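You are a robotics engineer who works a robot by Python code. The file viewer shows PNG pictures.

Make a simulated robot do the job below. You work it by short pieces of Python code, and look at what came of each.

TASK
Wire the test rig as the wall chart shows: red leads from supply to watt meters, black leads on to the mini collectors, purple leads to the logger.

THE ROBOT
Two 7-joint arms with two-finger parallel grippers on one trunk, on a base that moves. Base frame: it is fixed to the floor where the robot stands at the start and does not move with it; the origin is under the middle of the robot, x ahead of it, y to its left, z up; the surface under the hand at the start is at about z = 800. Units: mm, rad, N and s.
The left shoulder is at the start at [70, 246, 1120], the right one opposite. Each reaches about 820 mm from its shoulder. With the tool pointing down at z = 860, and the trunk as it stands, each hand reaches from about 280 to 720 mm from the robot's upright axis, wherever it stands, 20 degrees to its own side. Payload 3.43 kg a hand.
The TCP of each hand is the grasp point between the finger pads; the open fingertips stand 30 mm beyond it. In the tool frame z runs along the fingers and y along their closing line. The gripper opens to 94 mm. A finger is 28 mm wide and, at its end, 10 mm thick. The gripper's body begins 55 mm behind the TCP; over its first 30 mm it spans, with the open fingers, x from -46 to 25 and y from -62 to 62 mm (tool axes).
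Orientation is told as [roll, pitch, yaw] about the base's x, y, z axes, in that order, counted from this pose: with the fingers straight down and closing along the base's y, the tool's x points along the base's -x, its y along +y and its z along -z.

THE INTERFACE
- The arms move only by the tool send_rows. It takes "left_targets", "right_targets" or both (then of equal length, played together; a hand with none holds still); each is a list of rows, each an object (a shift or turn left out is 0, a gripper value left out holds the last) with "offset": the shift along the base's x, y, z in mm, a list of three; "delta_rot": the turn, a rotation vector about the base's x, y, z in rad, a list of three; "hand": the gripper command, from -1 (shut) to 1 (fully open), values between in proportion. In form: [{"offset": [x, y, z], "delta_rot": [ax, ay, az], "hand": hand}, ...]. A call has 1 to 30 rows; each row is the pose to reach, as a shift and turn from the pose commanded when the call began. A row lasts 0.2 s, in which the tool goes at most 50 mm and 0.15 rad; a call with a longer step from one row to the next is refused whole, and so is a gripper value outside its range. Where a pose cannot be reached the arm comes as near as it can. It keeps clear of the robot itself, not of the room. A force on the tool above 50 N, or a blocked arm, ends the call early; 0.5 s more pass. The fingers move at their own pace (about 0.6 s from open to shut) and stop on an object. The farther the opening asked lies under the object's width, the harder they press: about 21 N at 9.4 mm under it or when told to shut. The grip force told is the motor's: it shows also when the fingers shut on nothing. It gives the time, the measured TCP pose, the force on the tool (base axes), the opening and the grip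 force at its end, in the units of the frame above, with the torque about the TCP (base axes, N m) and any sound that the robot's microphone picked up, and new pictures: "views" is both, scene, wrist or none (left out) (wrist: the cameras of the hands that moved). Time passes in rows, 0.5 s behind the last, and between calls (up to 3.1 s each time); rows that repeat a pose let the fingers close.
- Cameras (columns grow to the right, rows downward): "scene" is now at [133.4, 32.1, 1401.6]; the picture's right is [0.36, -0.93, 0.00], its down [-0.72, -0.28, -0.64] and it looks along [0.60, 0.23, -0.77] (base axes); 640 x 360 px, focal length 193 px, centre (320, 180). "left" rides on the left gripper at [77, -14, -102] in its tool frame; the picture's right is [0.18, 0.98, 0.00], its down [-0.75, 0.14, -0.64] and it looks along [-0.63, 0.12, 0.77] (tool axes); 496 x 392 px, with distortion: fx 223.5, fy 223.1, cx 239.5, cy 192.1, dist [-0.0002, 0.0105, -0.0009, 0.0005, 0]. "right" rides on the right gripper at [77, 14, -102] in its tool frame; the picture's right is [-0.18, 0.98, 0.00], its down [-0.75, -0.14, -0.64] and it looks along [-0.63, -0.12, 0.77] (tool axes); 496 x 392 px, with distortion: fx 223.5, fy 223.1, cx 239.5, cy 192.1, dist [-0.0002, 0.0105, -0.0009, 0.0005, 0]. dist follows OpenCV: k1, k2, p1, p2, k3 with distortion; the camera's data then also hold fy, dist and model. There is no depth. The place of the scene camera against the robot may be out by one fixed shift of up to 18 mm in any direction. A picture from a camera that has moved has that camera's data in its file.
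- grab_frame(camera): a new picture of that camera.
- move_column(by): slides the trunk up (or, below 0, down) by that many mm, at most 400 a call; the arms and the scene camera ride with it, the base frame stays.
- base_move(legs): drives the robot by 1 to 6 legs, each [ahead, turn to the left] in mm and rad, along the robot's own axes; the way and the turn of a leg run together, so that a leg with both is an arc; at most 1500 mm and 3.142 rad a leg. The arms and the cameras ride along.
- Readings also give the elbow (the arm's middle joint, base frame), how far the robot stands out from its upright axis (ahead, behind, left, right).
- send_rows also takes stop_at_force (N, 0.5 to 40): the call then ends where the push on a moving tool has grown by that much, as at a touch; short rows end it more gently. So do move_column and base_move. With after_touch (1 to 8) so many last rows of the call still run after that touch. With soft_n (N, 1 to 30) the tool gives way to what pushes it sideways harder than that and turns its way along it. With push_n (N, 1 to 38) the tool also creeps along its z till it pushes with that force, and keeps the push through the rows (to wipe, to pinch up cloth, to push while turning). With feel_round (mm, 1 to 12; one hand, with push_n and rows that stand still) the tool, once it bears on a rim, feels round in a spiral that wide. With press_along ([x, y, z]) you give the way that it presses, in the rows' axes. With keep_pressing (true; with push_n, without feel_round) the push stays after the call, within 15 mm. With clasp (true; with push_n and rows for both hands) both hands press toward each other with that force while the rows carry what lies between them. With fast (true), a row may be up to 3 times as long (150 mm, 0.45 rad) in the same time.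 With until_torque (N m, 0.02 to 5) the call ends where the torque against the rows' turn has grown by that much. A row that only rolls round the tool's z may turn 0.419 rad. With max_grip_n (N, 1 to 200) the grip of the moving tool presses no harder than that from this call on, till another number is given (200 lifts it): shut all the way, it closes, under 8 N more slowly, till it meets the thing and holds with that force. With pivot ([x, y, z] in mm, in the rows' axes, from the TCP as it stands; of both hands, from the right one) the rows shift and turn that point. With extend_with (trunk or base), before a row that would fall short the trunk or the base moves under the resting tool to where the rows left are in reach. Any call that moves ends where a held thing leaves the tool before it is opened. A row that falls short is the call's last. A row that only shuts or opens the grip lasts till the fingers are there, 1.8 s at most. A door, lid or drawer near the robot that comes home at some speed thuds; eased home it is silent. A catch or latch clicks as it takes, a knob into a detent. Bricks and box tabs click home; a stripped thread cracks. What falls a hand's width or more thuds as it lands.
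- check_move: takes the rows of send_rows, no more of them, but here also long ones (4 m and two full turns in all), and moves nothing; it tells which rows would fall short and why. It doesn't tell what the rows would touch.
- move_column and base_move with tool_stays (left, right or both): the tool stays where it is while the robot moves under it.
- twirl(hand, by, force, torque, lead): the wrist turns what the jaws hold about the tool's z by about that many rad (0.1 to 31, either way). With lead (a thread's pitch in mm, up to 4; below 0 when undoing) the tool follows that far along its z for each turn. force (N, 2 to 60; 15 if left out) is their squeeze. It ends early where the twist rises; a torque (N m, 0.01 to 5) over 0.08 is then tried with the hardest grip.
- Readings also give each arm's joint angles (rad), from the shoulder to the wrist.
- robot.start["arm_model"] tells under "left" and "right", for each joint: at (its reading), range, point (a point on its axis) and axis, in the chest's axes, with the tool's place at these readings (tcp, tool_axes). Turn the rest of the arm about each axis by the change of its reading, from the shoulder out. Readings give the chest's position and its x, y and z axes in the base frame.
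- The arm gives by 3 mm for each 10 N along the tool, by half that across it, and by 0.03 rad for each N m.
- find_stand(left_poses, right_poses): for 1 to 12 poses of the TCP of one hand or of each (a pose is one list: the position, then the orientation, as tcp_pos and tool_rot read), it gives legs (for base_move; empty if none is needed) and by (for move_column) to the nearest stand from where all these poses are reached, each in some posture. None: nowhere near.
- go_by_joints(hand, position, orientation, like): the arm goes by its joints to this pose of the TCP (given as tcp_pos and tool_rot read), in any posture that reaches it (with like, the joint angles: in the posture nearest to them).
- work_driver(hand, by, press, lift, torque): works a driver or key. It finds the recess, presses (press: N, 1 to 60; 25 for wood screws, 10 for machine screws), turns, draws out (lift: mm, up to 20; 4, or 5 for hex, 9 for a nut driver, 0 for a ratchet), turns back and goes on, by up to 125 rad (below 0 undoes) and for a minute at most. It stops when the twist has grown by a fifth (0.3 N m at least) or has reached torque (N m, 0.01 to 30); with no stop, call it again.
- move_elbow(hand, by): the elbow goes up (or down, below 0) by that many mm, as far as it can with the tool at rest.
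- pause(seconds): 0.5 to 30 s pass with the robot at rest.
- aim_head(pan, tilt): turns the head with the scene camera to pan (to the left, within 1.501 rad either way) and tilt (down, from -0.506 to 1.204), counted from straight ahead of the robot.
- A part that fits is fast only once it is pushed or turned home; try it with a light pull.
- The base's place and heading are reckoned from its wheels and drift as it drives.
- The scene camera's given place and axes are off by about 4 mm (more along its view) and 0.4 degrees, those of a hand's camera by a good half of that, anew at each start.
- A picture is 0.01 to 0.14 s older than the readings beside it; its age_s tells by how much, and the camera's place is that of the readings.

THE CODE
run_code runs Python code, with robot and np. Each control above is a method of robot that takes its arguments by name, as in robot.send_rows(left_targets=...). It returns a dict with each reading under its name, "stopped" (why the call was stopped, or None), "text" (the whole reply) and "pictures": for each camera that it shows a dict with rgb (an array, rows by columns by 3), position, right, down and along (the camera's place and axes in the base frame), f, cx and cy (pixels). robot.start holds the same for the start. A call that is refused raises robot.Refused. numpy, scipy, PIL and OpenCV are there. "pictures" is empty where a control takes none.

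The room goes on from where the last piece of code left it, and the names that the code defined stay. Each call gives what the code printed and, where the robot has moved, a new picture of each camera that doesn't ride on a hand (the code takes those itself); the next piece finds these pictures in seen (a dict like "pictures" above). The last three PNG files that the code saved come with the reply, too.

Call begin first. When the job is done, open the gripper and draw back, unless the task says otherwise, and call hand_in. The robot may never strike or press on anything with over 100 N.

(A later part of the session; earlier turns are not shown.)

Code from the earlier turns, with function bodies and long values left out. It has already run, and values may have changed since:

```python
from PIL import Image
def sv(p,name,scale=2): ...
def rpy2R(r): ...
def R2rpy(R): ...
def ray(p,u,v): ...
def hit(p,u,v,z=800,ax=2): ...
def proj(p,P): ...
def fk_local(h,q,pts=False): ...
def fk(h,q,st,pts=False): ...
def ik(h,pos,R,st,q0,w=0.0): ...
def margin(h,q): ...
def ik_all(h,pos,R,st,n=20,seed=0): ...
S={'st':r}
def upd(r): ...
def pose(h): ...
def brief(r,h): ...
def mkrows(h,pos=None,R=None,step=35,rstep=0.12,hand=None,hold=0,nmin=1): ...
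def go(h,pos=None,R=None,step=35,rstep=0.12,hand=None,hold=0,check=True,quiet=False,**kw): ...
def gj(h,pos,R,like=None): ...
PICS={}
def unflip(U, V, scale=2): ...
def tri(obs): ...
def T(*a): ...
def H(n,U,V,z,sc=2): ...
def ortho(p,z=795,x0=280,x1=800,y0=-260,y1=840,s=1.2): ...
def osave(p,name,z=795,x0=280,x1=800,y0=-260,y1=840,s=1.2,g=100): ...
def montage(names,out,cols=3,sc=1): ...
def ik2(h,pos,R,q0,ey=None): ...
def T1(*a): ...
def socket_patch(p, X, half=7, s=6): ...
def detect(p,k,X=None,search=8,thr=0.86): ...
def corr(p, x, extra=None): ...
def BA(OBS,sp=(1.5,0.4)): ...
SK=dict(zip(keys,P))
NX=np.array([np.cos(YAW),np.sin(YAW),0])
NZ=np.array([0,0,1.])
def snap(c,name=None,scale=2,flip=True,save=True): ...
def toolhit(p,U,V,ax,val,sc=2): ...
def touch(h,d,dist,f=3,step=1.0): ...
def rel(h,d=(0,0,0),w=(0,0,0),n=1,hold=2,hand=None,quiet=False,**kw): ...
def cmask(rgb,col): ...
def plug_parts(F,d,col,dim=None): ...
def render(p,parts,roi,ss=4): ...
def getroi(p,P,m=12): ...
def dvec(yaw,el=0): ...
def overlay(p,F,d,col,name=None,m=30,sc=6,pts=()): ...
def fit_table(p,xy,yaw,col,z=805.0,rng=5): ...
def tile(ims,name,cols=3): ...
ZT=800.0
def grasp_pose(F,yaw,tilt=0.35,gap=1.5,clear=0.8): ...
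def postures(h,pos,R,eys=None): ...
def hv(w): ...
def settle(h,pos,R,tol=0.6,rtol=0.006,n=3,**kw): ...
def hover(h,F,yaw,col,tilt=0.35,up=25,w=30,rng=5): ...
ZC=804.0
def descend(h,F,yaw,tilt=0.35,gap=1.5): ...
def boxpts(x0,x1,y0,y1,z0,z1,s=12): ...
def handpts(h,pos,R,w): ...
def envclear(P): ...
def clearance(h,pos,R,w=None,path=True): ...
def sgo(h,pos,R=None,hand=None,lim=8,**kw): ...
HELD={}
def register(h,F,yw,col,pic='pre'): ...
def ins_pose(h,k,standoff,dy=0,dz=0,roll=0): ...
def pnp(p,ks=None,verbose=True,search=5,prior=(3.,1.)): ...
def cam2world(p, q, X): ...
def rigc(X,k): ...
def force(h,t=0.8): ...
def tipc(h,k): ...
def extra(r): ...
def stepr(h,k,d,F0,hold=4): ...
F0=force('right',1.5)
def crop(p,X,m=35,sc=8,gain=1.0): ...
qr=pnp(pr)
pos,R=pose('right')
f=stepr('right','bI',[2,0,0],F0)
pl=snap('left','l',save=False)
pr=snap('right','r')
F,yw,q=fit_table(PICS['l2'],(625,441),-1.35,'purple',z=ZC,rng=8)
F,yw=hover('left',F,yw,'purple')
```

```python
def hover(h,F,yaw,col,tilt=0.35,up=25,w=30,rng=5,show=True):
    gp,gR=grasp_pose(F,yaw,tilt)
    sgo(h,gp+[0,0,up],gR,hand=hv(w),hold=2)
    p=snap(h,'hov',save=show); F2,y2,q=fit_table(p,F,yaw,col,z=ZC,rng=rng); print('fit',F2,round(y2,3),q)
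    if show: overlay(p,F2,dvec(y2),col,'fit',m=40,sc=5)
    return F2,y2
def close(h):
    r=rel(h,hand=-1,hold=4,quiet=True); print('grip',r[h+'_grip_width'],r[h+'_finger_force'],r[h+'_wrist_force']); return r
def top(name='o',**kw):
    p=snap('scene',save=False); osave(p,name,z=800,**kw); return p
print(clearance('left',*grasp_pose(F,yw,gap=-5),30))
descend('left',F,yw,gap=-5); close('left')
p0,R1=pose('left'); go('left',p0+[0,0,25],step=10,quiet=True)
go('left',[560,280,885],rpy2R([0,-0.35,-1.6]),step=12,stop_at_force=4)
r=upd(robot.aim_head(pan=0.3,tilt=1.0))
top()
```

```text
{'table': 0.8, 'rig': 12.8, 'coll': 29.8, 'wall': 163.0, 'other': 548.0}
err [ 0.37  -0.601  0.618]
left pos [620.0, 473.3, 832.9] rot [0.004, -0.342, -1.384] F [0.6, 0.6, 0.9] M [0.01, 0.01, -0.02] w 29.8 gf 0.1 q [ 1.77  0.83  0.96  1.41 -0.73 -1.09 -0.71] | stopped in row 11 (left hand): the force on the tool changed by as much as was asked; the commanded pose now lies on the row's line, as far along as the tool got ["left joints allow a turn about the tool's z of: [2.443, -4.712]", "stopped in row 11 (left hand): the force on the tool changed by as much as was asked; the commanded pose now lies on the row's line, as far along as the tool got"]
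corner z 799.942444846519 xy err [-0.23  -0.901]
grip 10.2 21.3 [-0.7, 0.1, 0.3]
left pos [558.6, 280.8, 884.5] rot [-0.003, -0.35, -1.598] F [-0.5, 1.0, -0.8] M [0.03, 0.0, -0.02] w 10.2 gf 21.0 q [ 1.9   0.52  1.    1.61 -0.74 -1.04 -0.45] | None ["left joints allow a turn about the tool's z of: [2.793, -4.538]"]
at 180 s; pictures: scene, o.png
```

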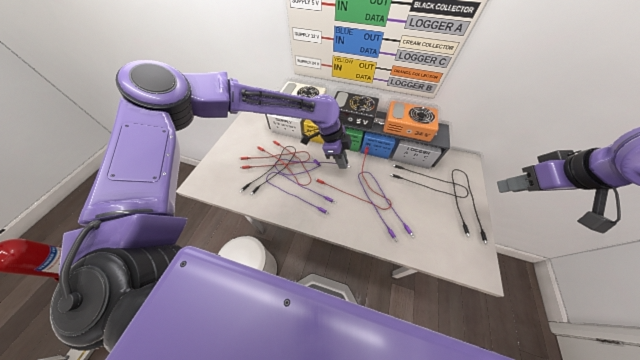

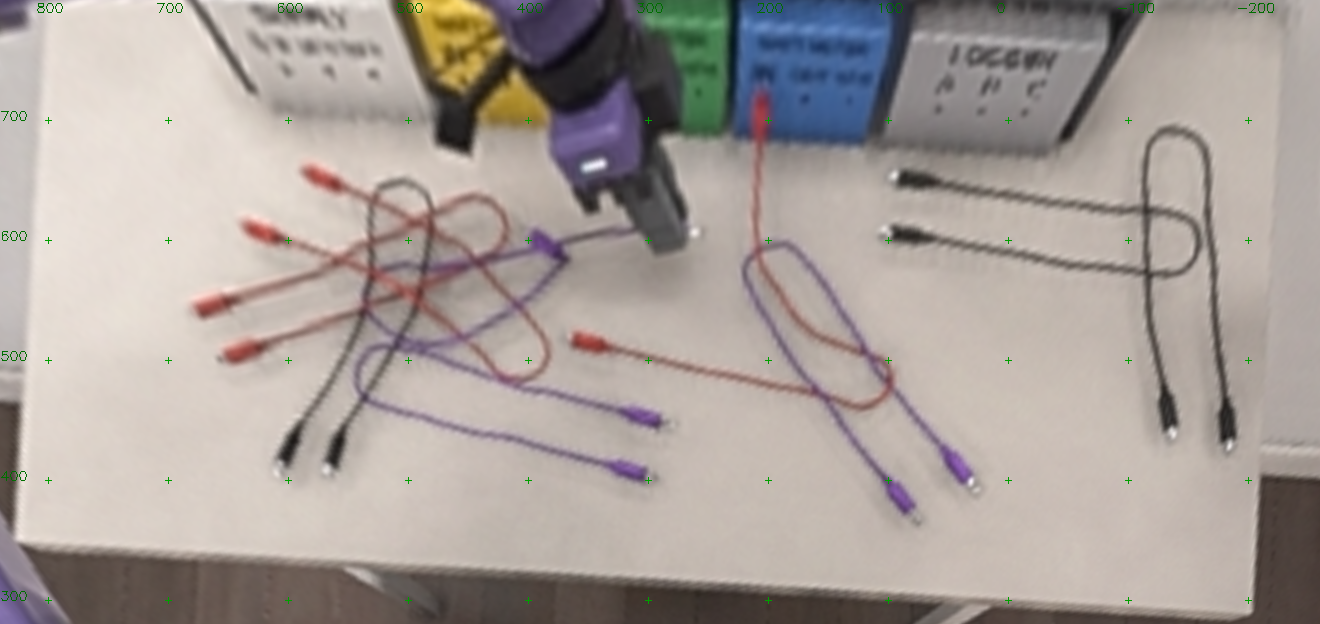

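```python
tp,tR=np.array([420,250,1000]),rpy2R([0,-0.1,0.9])
print(clearance('right',tp,tR))
snap('left','l')
p=snap('scene',save=False)
Image.fromarray(p['rgb'][120:240,220:360]).resize((1120,960),Image.LANCZOS).save('z.png')
```

```text
{'table': 168.8, 'rig': 178.9, 'coll': 192.5, 'wall': 289.0, 'other': 53.0}
at 180 s; pictures: l.png, z.png
```

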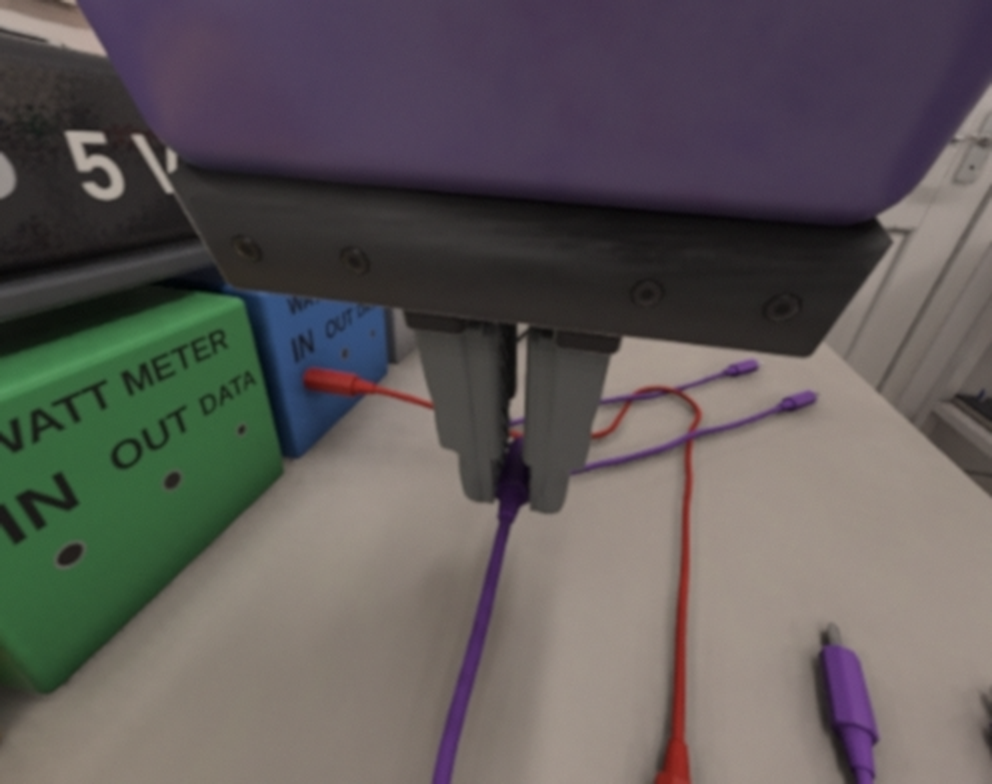

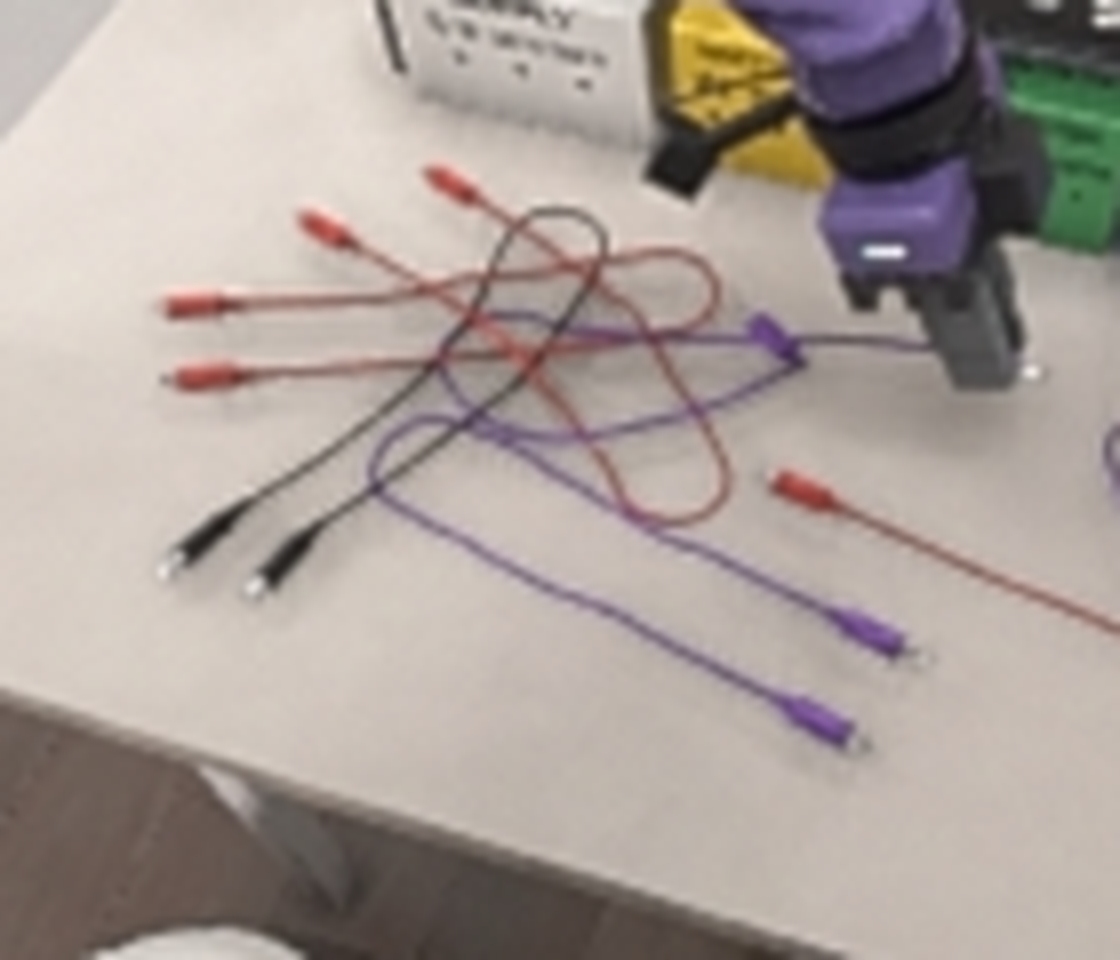

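```python
sgo('right',[380,100,1000],rpy2R([0,-0.25,0.6]),hand=1,quiet=True)
sgo('right',[420,360,890],rpy2R([0,-0.4,0.55]),hold=2)
snap('right','r',scale=2.5)
```

```text
right pos [421.8, 363.0, 891.8] rot [0.001, -0.397, 0.55] F [0.4, -0.8, 0.5] M [0.03, 0.04, 0.01] w 93.8 gf 0.1 q [ 2.16 -0.17  1.03  1.8  -1.28 -0.86  1.57] | None ["right joints allow a turn about the tool's z of: [1.222, -4.538]"]
at 185 s; pictures: scene, r.png
```

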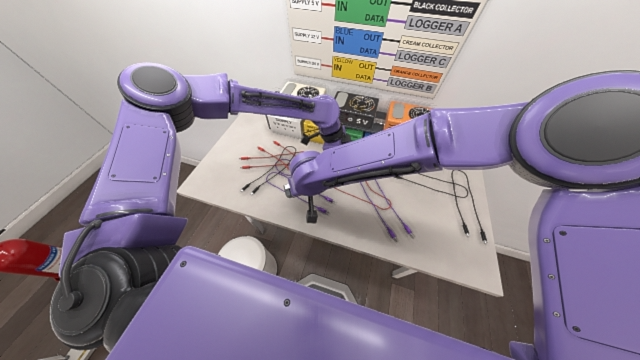

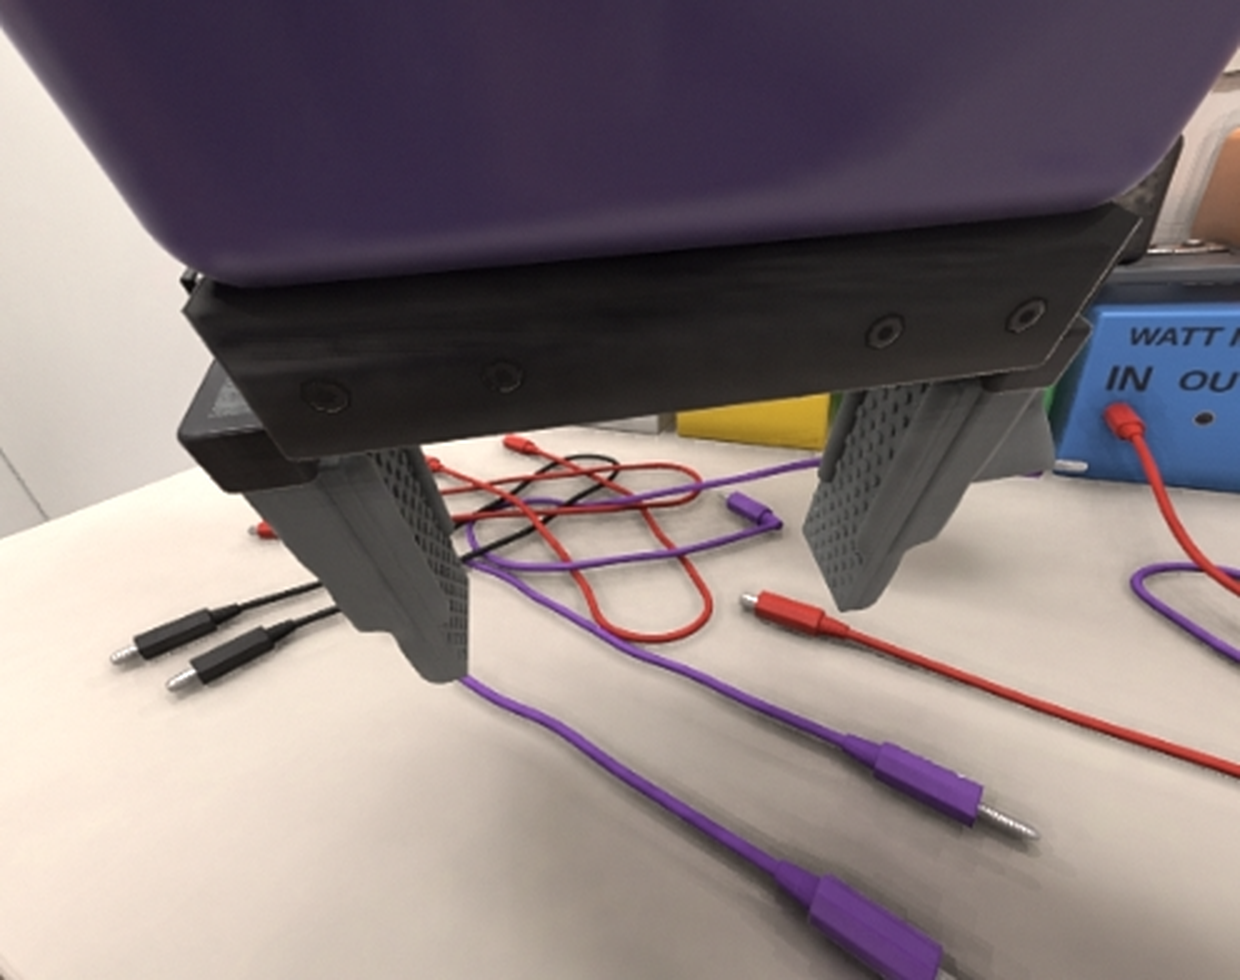

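```python
def place(h,xy,R=None,w=30,up=60,step=15):
    R=pose(h)[1] if R is None else R
    z=ZT+1.0-min((R@np.array([sx*14,sy*15,30.]))[2] for sx in(1,-1) for sy in(1,-1))
    sgo(h,[xy[0],xy[1],z+6],R,step=step,quiet=True,stop_at_force=6)
    r=upd(robot.send_rows(**{h+'_targets':[{'offset':[0,0,-0.8*(i+1)]} for i in range(7)]},stop_at_force=2.5))
    rel(h,hand=hv(w),hold=3,quiet=True)
    if up: rel(h,[0,0,up],n=int(np.ceil(up/15)),hold=0)
sgo('right',[380,150,1000],rpy2R([0,-0.25,0.6]),quiet=True)
sgo('right',[430,-100,1020],rpy2R([0,-0.25,0.3]),quiet=True)
place('left',(565,290))
sgo('left',[560,400,930],rpy2R([0,-0.1,-0.9]),hand=1,quiet=True)
sgo('left',[590,500,900],rpy2R([0,0.3,-0.2]),hold=2)
p=snap('left','h1',save=False)
osave(p,'o',z=801,x0=420,x1=690,y0=300,y1=700,s=3.5,g=50)
```

```text
left pos [565.8, 289.5, 896.3] rot [-0.003, -0.352, -1.596] F [-0.5, -0.2, 0.3] M [0.02, -0.03, -0.01] w 30.4 gf 0.1 q [ 1.88  0.55  1.03  1.6  -0.74 -1.09 -0.46] | None ["left joints allow a turn about the tool's z of: [2.793, -4.538]"]
left pos [588.8, 497.4, 902.2] rot [0.003, 0.302, -0.198] F [0.0, 0.0, -0.4] M [0.02, -0.03, 0.02] w 94.0 gf 0.0 q [ 2.09  0.44  0.5   1.27 -0.23 -1.61  0.65] | None ["left joints allow a turn about the tool's z of: [4.538, -2.967]"]
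at 200 s; pictures: scene, o.png
```

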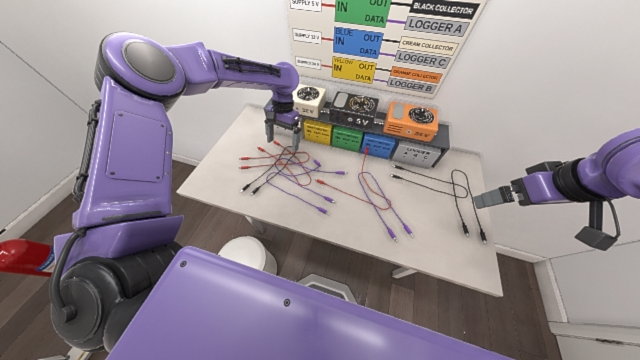

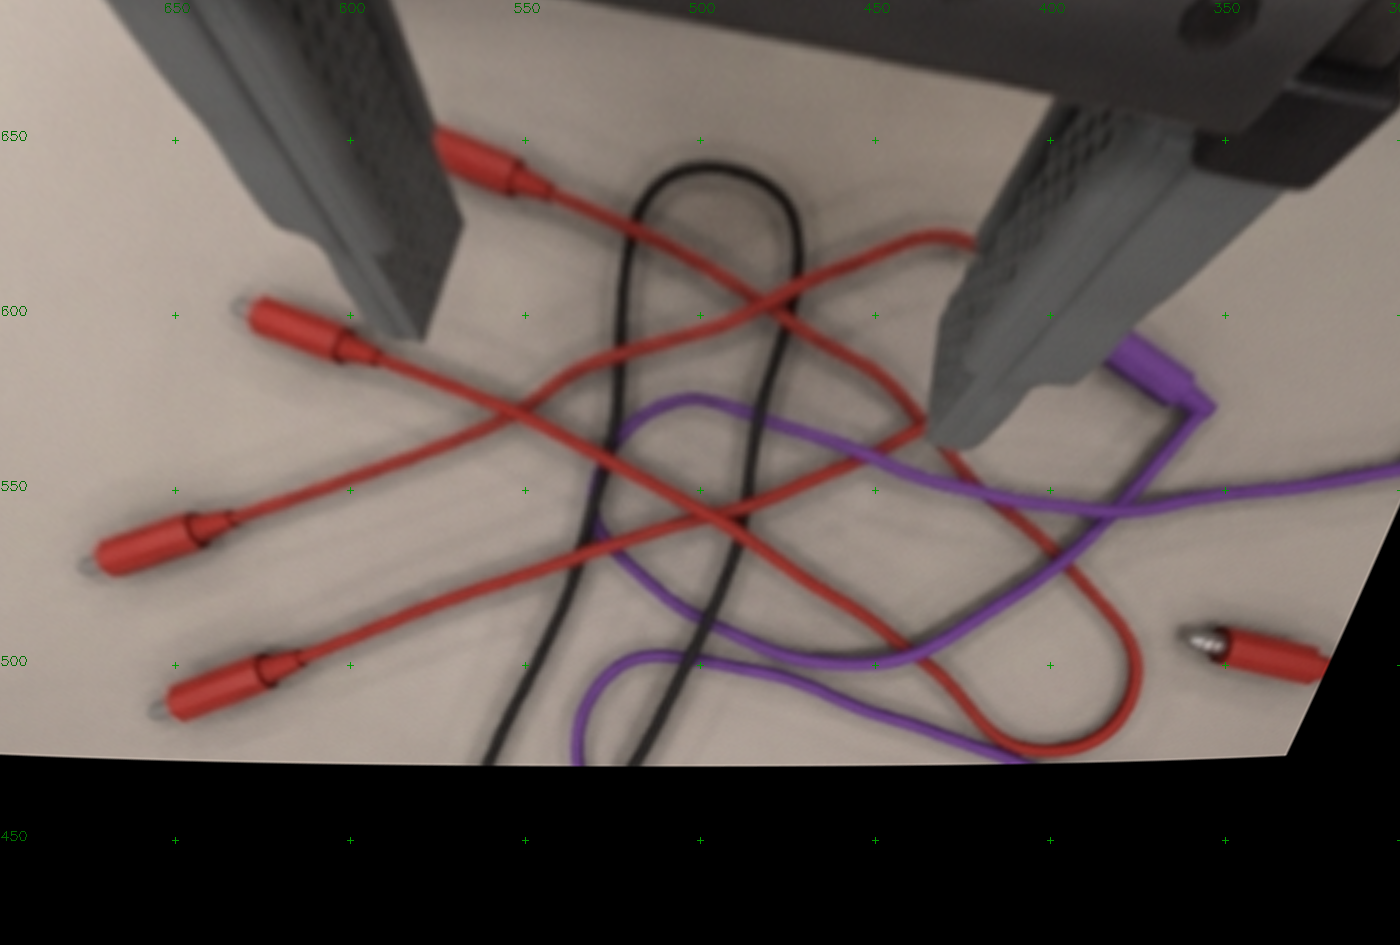

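```python
def cable_pose(xy,yaw,tilt=0.15,clear=0.8):
    R=rpy2R([0,-tilt,yaw]); c=R@np.array([4*np.sign(tilt),0,30.]); low=min((R@np.array([s*14,0,30.]))[2] for s in(1,-1))
    return np.array([xy[0]-c[0],xy[1]-c[1],ZT+clear-low]),R
gp,gR=cable_pose((620,434),-1.57,0.1)
sgo('left',[590,460,900],gR,hand=hv(24),quiet=True)
sgo('left',gp+[0,0,30],gR,hold=2)
p=snap('left','hov')
osave(p,'o',z=802,x0=560,x1=660,y0=370,y1=490,s=7,g=10)
```

```text
left pos [620.5, 433.9, 862.3] rot [-0.002, -0.1, -1.573] F [-0.3, 0.9, 0.5] M [0.02, -0.02, 0.01] w 24.0 gf 0.1 q [ 1.89  0.61  0.87  1.39 -0.74 -1.27 -0.61] | None ["left joints allow a turn about the tool's z of: [2.618, -4.538]"]
at 204 s; pictures: scene, hov.png, o.png
```

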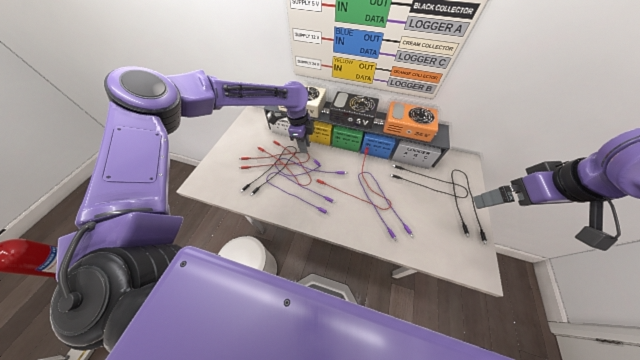

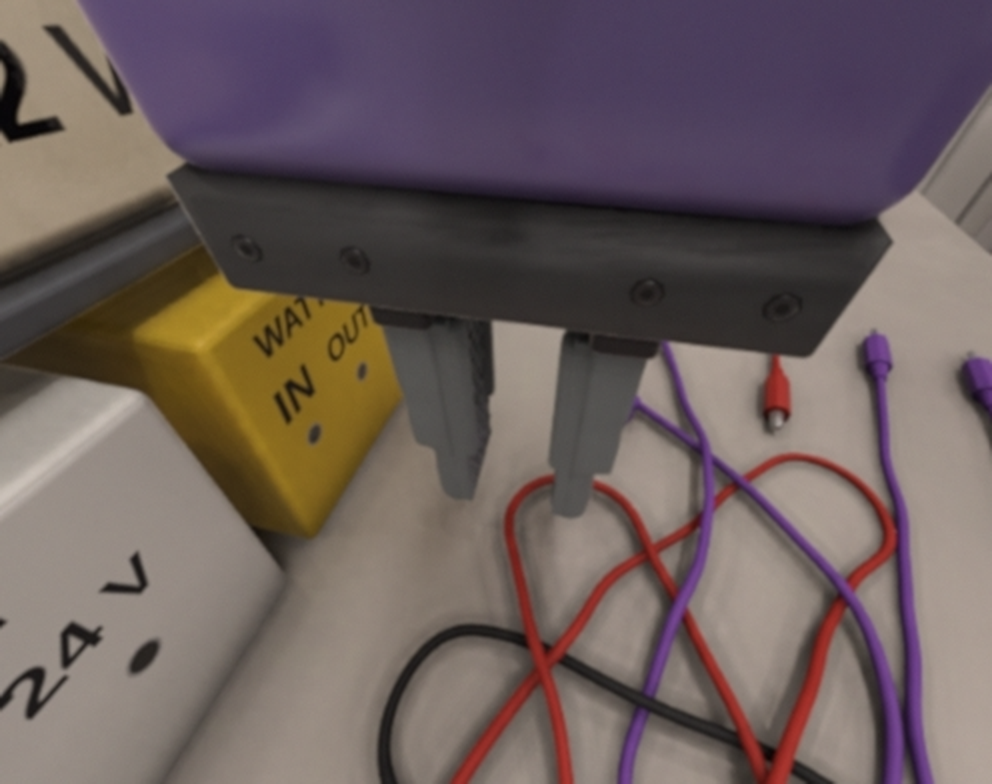

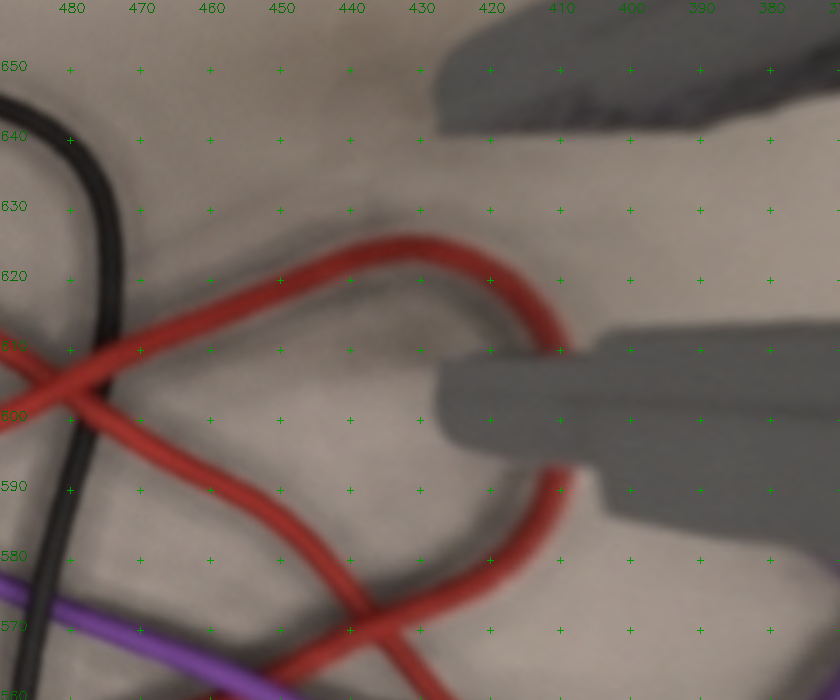

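```python
def cable_down(h,xy,yaw,tilt):
    gp,gR=cable_pose(xy,yaw,tilt)
    sgo(h,gp+[0,0,5],gR,step=15,quiet=True,stop_at_force=6)
    r=upd(robot.send_rows(**{h+'_targets':[{'offset':[0,0,-0.7*(i+1)]} for i in range(13)]},stop_at_force=2.5))
    p_,R_=pose(h); print('low z',min((p_+R_@[s*14,0,30])[2] for s in(1,-1)),p_-gp)
cable_down('left',(622,433),-1.57,0.1); close('left')
p0,R1=pose('left'); go('left',p0+[0,-8,20],step=10,quiet=True)
sgo('left',[612,300,870],rpy2R([0,-0.25,-1.57]),step=12,stop_at_force=4)
def topz(name='z',box=(215,110,400,245),sc=6.5):
    p=snap('scene',save=False); a,b,c,d=box
    Image.fromarray(p['rgb'][b:d,a:c]).resize((int((c-a)*sc),int((d-b)*sc)),Image.LANCZOS).save(name+'.png')
topz()
```

```text
low z 800.0195576258316 [-0.301 -2.515 -0.748]
grip 3.4 20.9 [-0.7, 0.5, -0.5]
left pos [612.5, 297.2, 867.8] rot [0.003, -0.251, -1.568] F [0.3, 1.2, -0.2] M [-0.01, 0.0, -0.01] w 3.0 gf 21.0 q [ 1.83  0.4   0.98  1.35 -0.69 -1.16 -0.5 ] | None ["left joints allow a turn about the tool's z of: [2.793, -4.363]"]
at 217 s; pictures: scene, z.png
```

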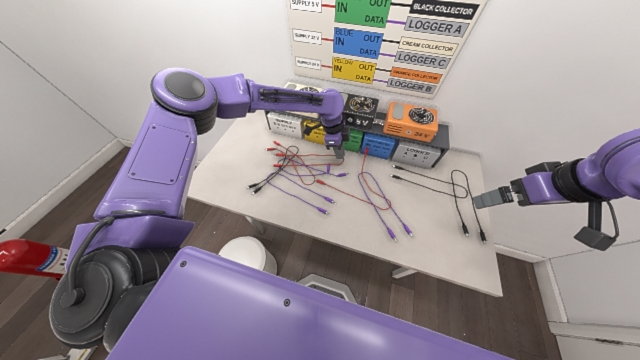

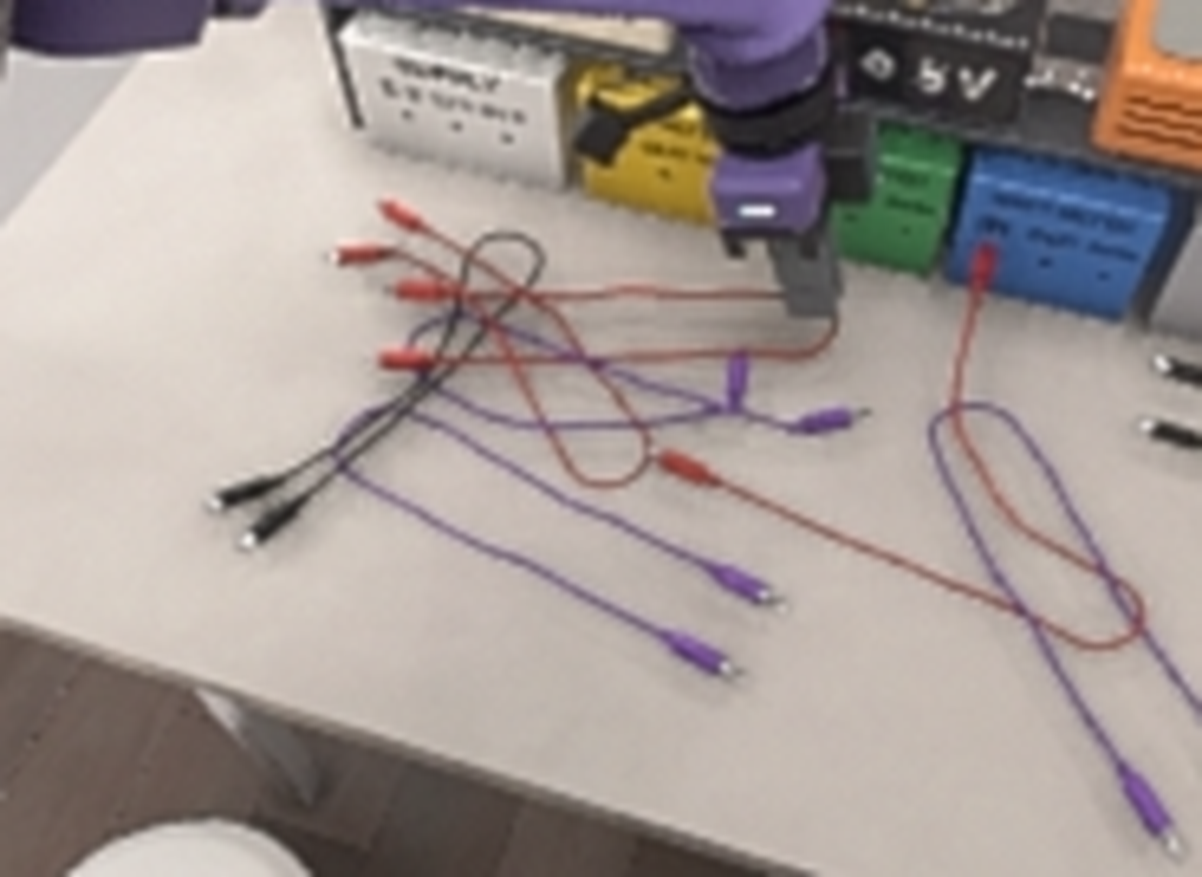

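```python
sgo('left',[590,215,895],rpy2R([0,-0.35,-1.57]),step=10,stop_at_force=4)
topz('z1')
sgo('left',[575,120,900],rpy2R([0,-0.5,-1.57]),step=10,stop_at_force=4)
topz()
```

```text
left pos [590.1, 214.1, 896.8] rot [0.002, -0.344, -1.576] F [0.1, 1.3, 0.4] M [0.01, -0.05, -0.02] w 3.0 gf 20.6 q [ 1.84  0.28  1.04  1.35 -0.66 -1.09 -0.42] | None ["left joints allow a turn about the tool's z of: [2.793, -4.189]"]
left pos [573.5, 121.9, 899.5] rot [0.0, -0.496, -1.569] F [0.1, 0.4, -0.4] M [0.03, 0.0, 0.0] w 3.0 gf 20.7 q [ 1.77  0.13  1.12  1.25 -0.66 -0.96 -0.41] | None ["left joints allow a turn about the tool's z of: [2.793, -4.189]"]
at 226 s; pictures: scene, z1.png, z.png
```

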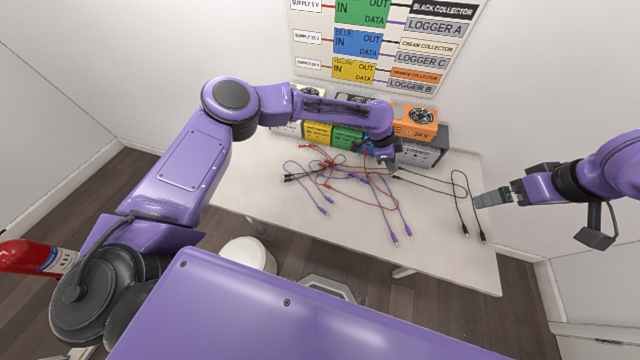

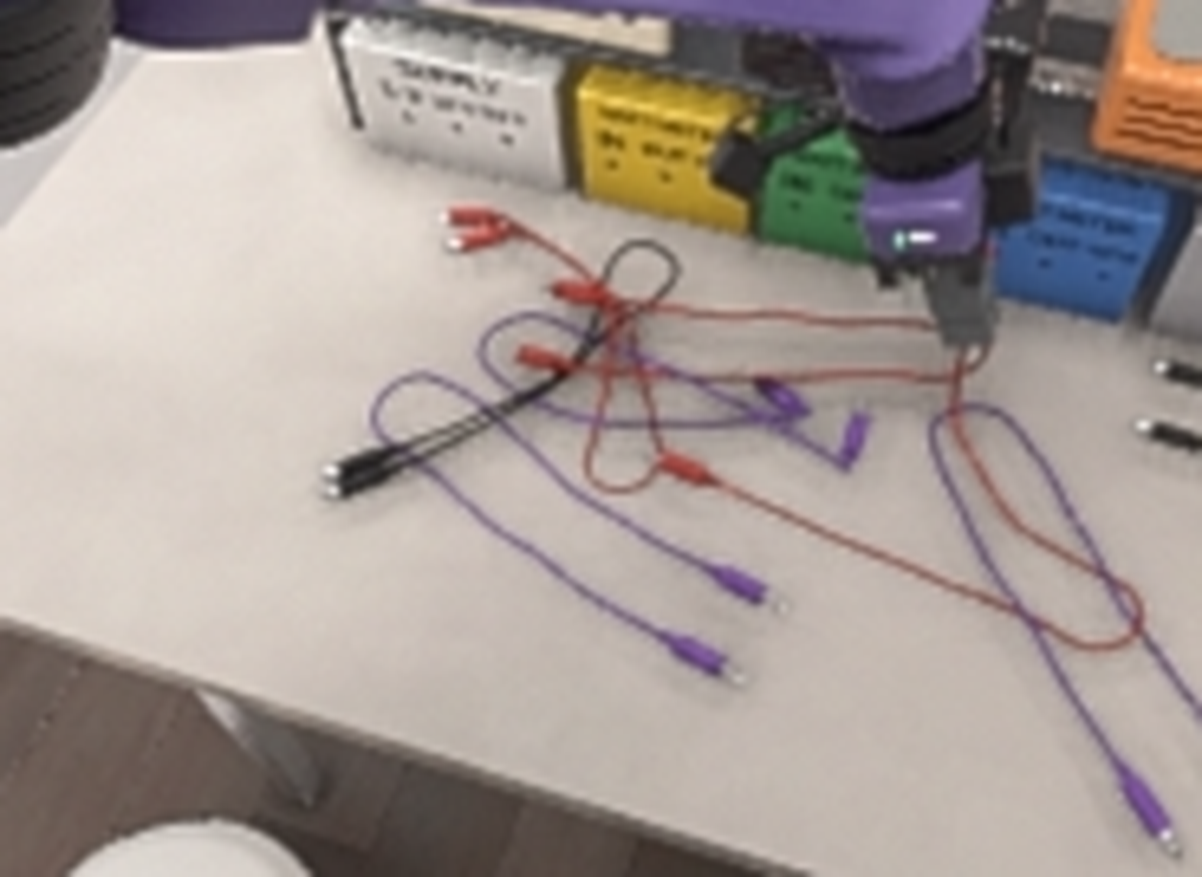

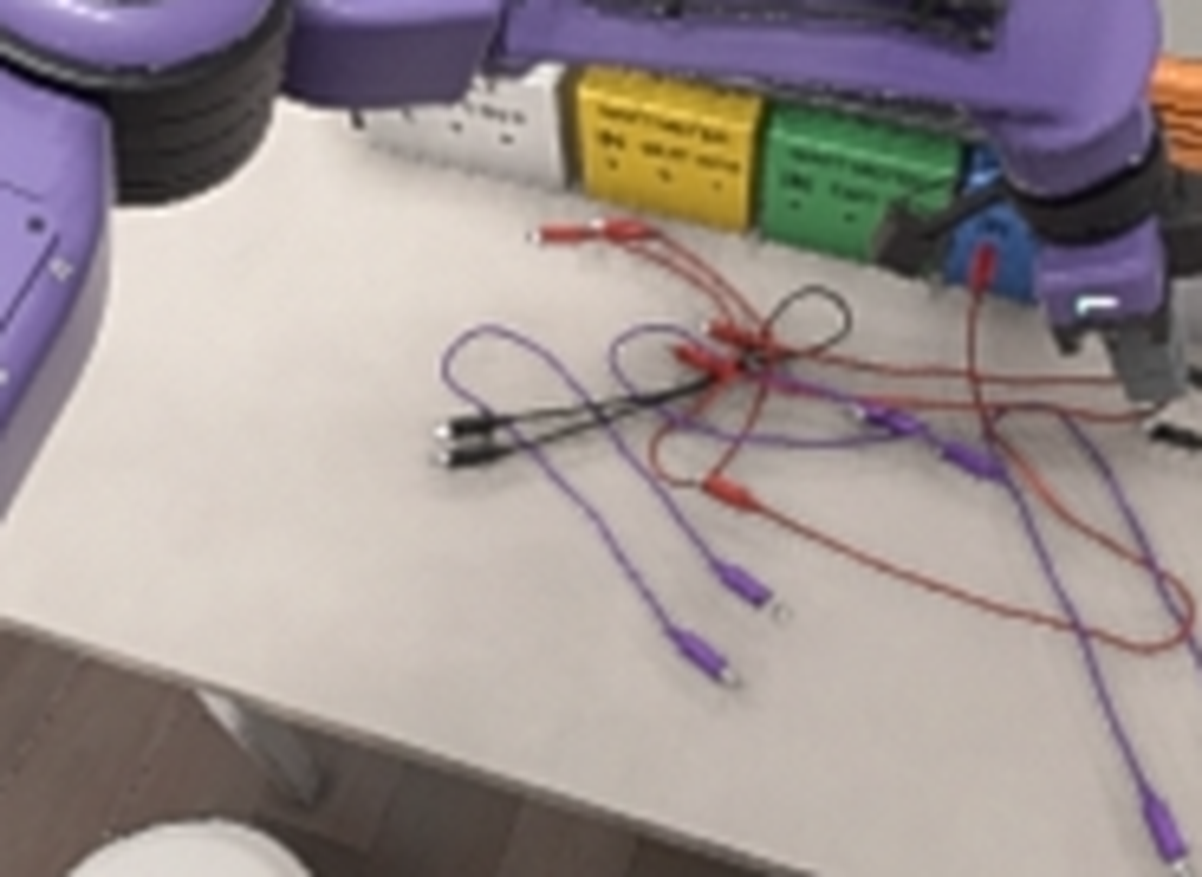

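```python
print(S['st']['left_elbow'],fk('left',S['st']['left_joint angles'],S['st'],True)[2][5])
sgo('right',[360,60,960],rpy2R([0,-0.3,0.3]),quiet=True)
sgo('right',[400,280,900],rpy2R([0,-0.45,0.3]),quiet=True)
sgo('right',[480,345,875],rpy2R([0,-0.4,0.2]),hold=2)
p=snap('right','r',scale=2.5)
```

```text
[394.9, 479.4, 1168.0] [ 574.12   213.664 1068.796]
Traceback (most recent call last):
  File "code41", line 3, in <module>
    sgo('right',[360,60,960],rpy2R([0,-0.3,0.3]),quiet=True)
    ~~~^^^^^^^^^^^^^^^^^^^^^^^^^^^^^^^^^^^^^^^^^^^^^^^^^^^^^
  File "code26", line 29, in sgo
    return go(h,pos,R,hand=hand,**kw)
  File "code4", line 29, in go
    if 'short' in t: raise RuntimeError(t)
                     ^^^^^^^^^^^^^^^^^^^^^
RuntimeError: right hand would fall short: row 5, 6 (row 5: joint 4 at its end (1 is at the shoulder); short by 33.0 mm and 0.017 rad; the last pose is in reach with the trunk moved by -100.0 mm; with extend_with the robot looks for a place from which the rows are in reach)
at 226 s; pictures: scene
```

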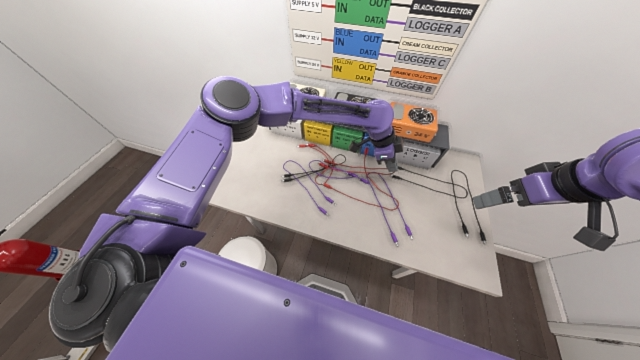

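```python
sgo('right',[410,100,960],rpy2R([0,-0.2,0.3]),quiet=True)
sgo('right',[410,280,900],rpy2R([0,-0.4,0.3]),quiet=True)
sgo('right',[480,345,875],rpy2R([0,-0.4,0.2]),hold=2)
p=snap('right','r',scale=2.5)
Image.fromarray(crop(p,np.array([560,370,805.]),m=70,sc=7)).save('z.png')
```

```text
right pos [478.6, 344.7, 875.5] rot [-0.006, -0.4, 0.201] F [0.3, 0.2, -0.1] M [0.0, -0.01, -0.01] w 93.8 gf 0.1 q [ 1.97 -0.14  1.04  1.62 -1.31 -1.12  1.86] | None ["right joints allow a turn about the tool's z of: [1.222, -4.887]"]
at 231 s; pictures: scene, r.png, z.png
```

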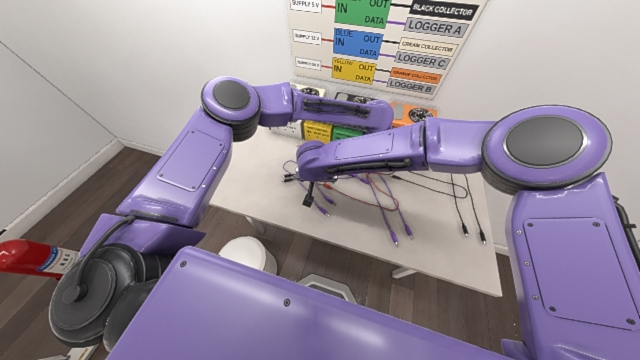

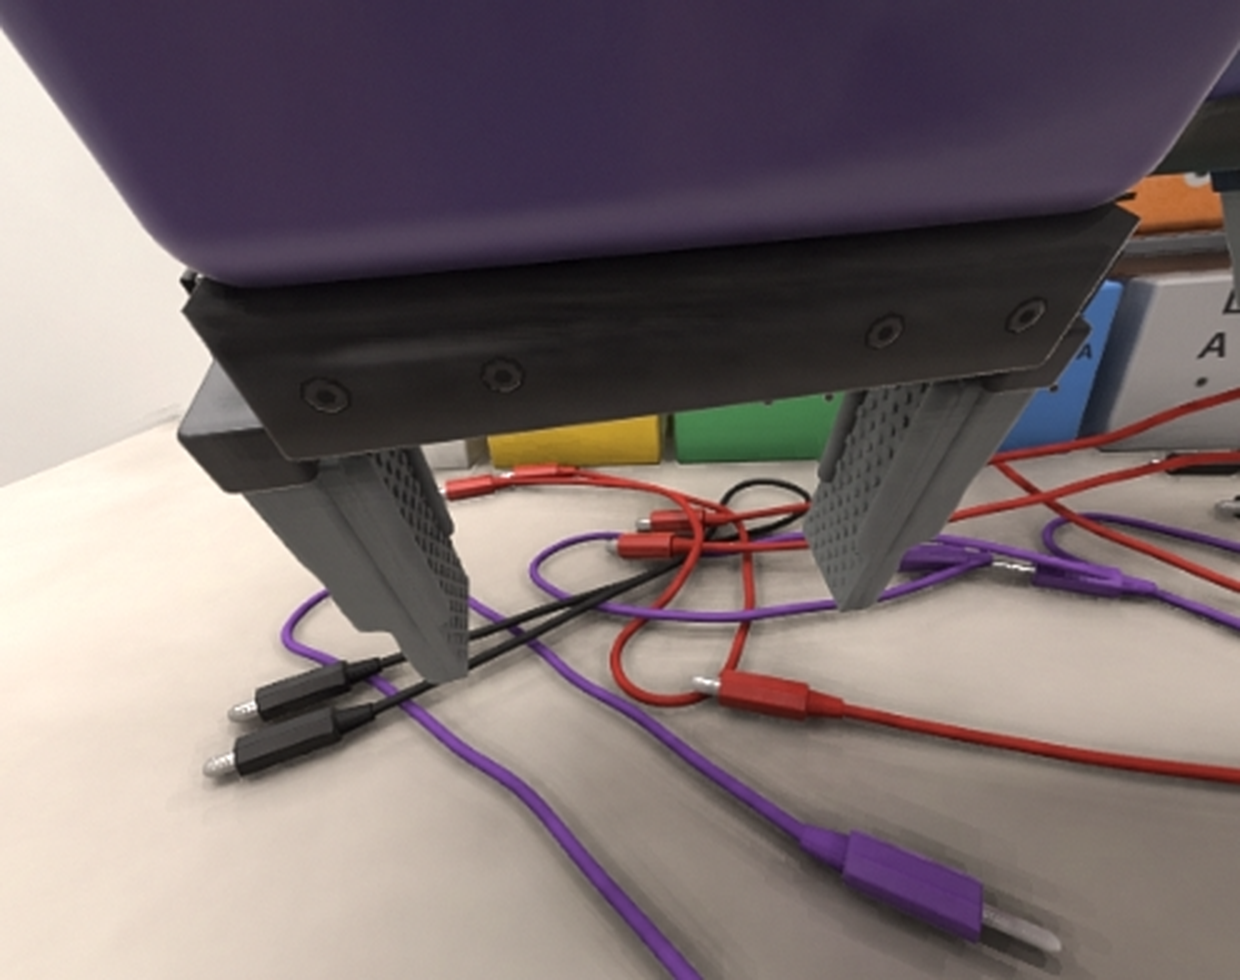

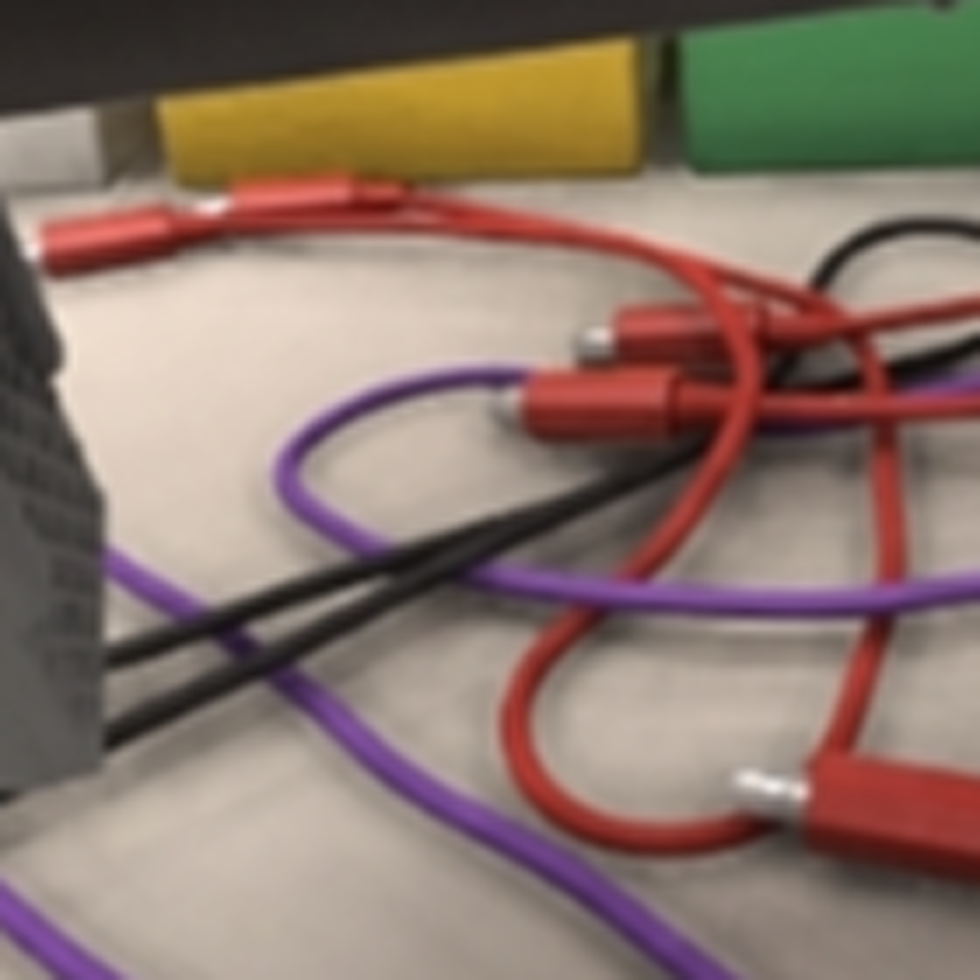

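```python
print(clearance('right',[505,320,880],rpy2R([0,-0.2,-0.05])))
sgo('right',[505,320,880],rpy2R([0,-0.2,-0.05]),hold=2)
p=snap('right','r',scale=2.5)
Image.fromarray(crop(p,np.array([560,320,805.]),m=80,sc=7)).save('z.png')
```

```text
{'table': 42.7, 'rig': 143.6, 'coll': 157.9, 'wall': 291.0, 'other': 1.0}
Traceback (most recent call last):
  File "code43", line 3, in <module>
    sgo('right',[505,320,880],rpy2R([0,-0.2,-0.05]),hold=2)
    ~~~^^^^^^^^^^^^^^^^^^^^^^^^^^^^^^^^^^^^^^^^^^^^^^^^^^^^
  File "code26", line 28, in sgo
    if min(c['rig'],c['coll'],c['wall'])<lim or c['other']<20 or c['table']<min(lim,0.5): raise RuntimeError('clearance %s'%c)
                                                                                          ^^^^^^^^^^^^^^^^^^^^^^^^^^^^^^^^^^^^
RuntimeError: clearance {'table': 42.7, 'rig': 143.6, 'coll': 157.9, 'wall': 291.0, 'other': 1.0}
at 231 s; pictures: none, as the robot has not moved
```

```python
sgo('right',[450,345,875],rpy2R([0,-0.55,0.0]),quiet=True)
print(clearance('left',[575,170,1000],rpy2R([0,-0.4,-1.57])))
sgo('left',[575,170,1000],rpy2R([0,-0.4,-1.57]),step=12,stop_at_force=4)
p=snap('right','r',scale=2.5)
```

```text
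{'table': 76.5, 'rig': 56.2, 'coll': 60.9, 'wall': 193.0, 'other': 76.0}
left pos [576.5, 170.8, 1000.7] rot [-0.008, -0.404, -1.565] F [0.8, 0.2, -0.5] M [-0.01, -0.03, 0.01] w 3.0 gf 20.7 q [ 1.99  0.24  1.14  1.33 -0.5  -1.23 -0.3 ] | None ["left joints allow a turn about the tool's z of: [3.142, -4.014]"]
at 237 s; pictures: scene, r.png
```

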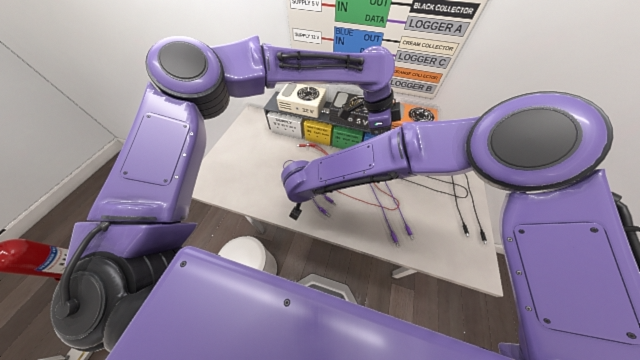

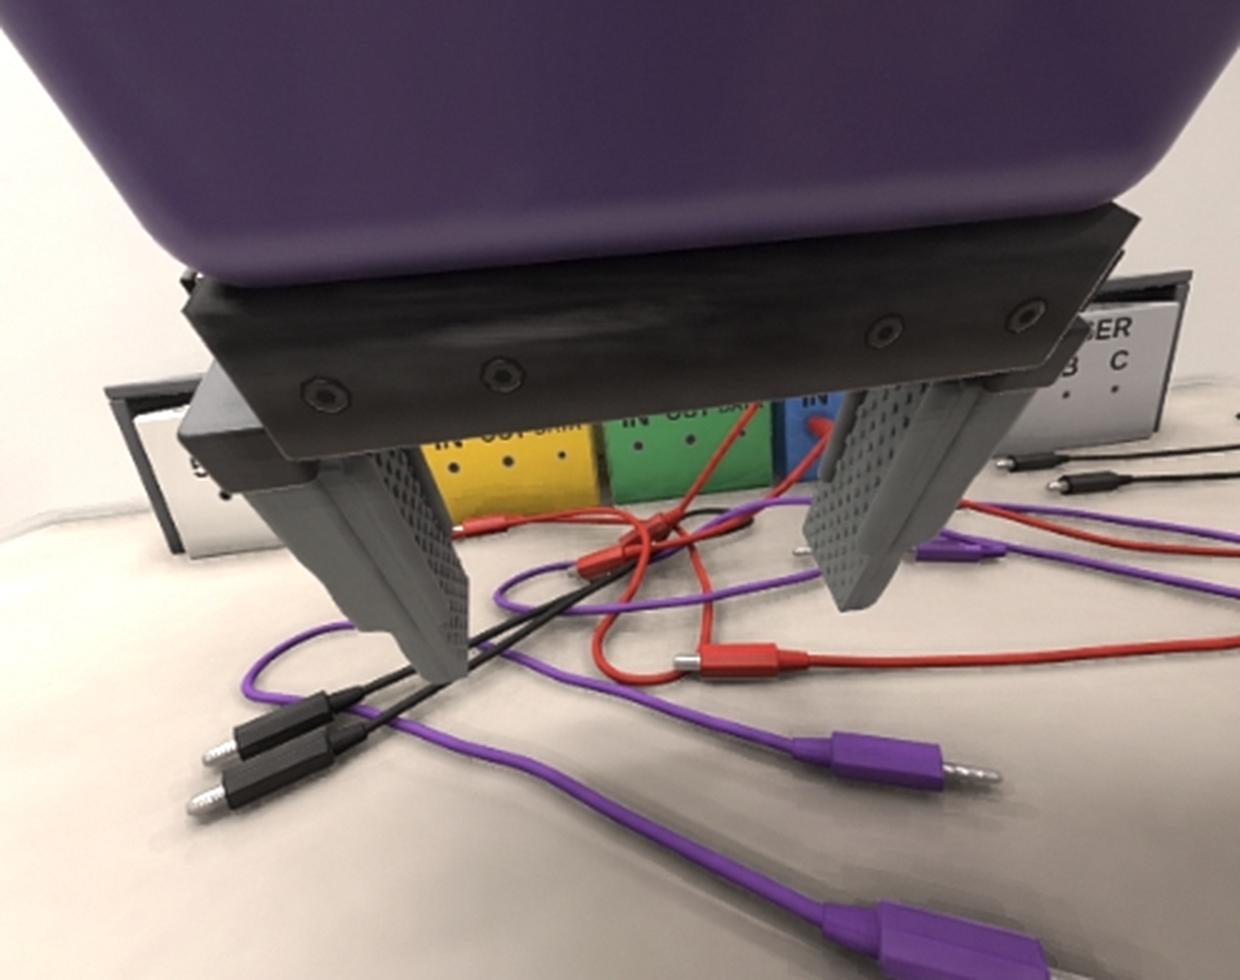

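```python
sgo('right',[420,330,875],rpy2R([0,-0.65,0.0]),quiet=True)
for tp in ([580,250,1070],[580,320,1105]):
    print(clearance('left',tp,rpy2R([0,-0.4,-1.57])))
    sgo('left',tp,rpy2R([0,-0.4,-1.57]),step=12,stop_at_force=4)
p=snap('right','r',scale=2.5)
```

```text
{'table': 174.6, 'rig': 103.5, 'coll': 99.2, 'wall': 192.0, 'other': 150.0}
left pos [580.1, 248.9, 1068.7] rot [0.0, -0.401, -1.573] F [-0.7, 0.8, -0.4] M [0.03, 0.02, 0.0] w 3.0 gf 20.7 q [ 2.11  0.44  1.17  1.42 -0.4  -1.42 -0.32] | None ["left joints allow a turn about the tool's z of: [3.491, -4.014]"]
{'table': 239.2, 'rig': 150.8, 'coll': 124.8, 'wall': 194.0, 'other': 173.0}
left pos [578.2, 321.1, 1105.2] rot [-0.002, -0.392, -1.571] F [0.0, 0.0, -0.2] M [-0.04, -0.02, 0.01] w 3.0 gf 21.2 q [ 2.18  0.61  1.16  1.46 -0.33 -1.58 -0.34] | None ["left joints allow a turn about the tool's z of: [3.665, -4.189]"]
at 247 s; pictures: scene, r.png
```

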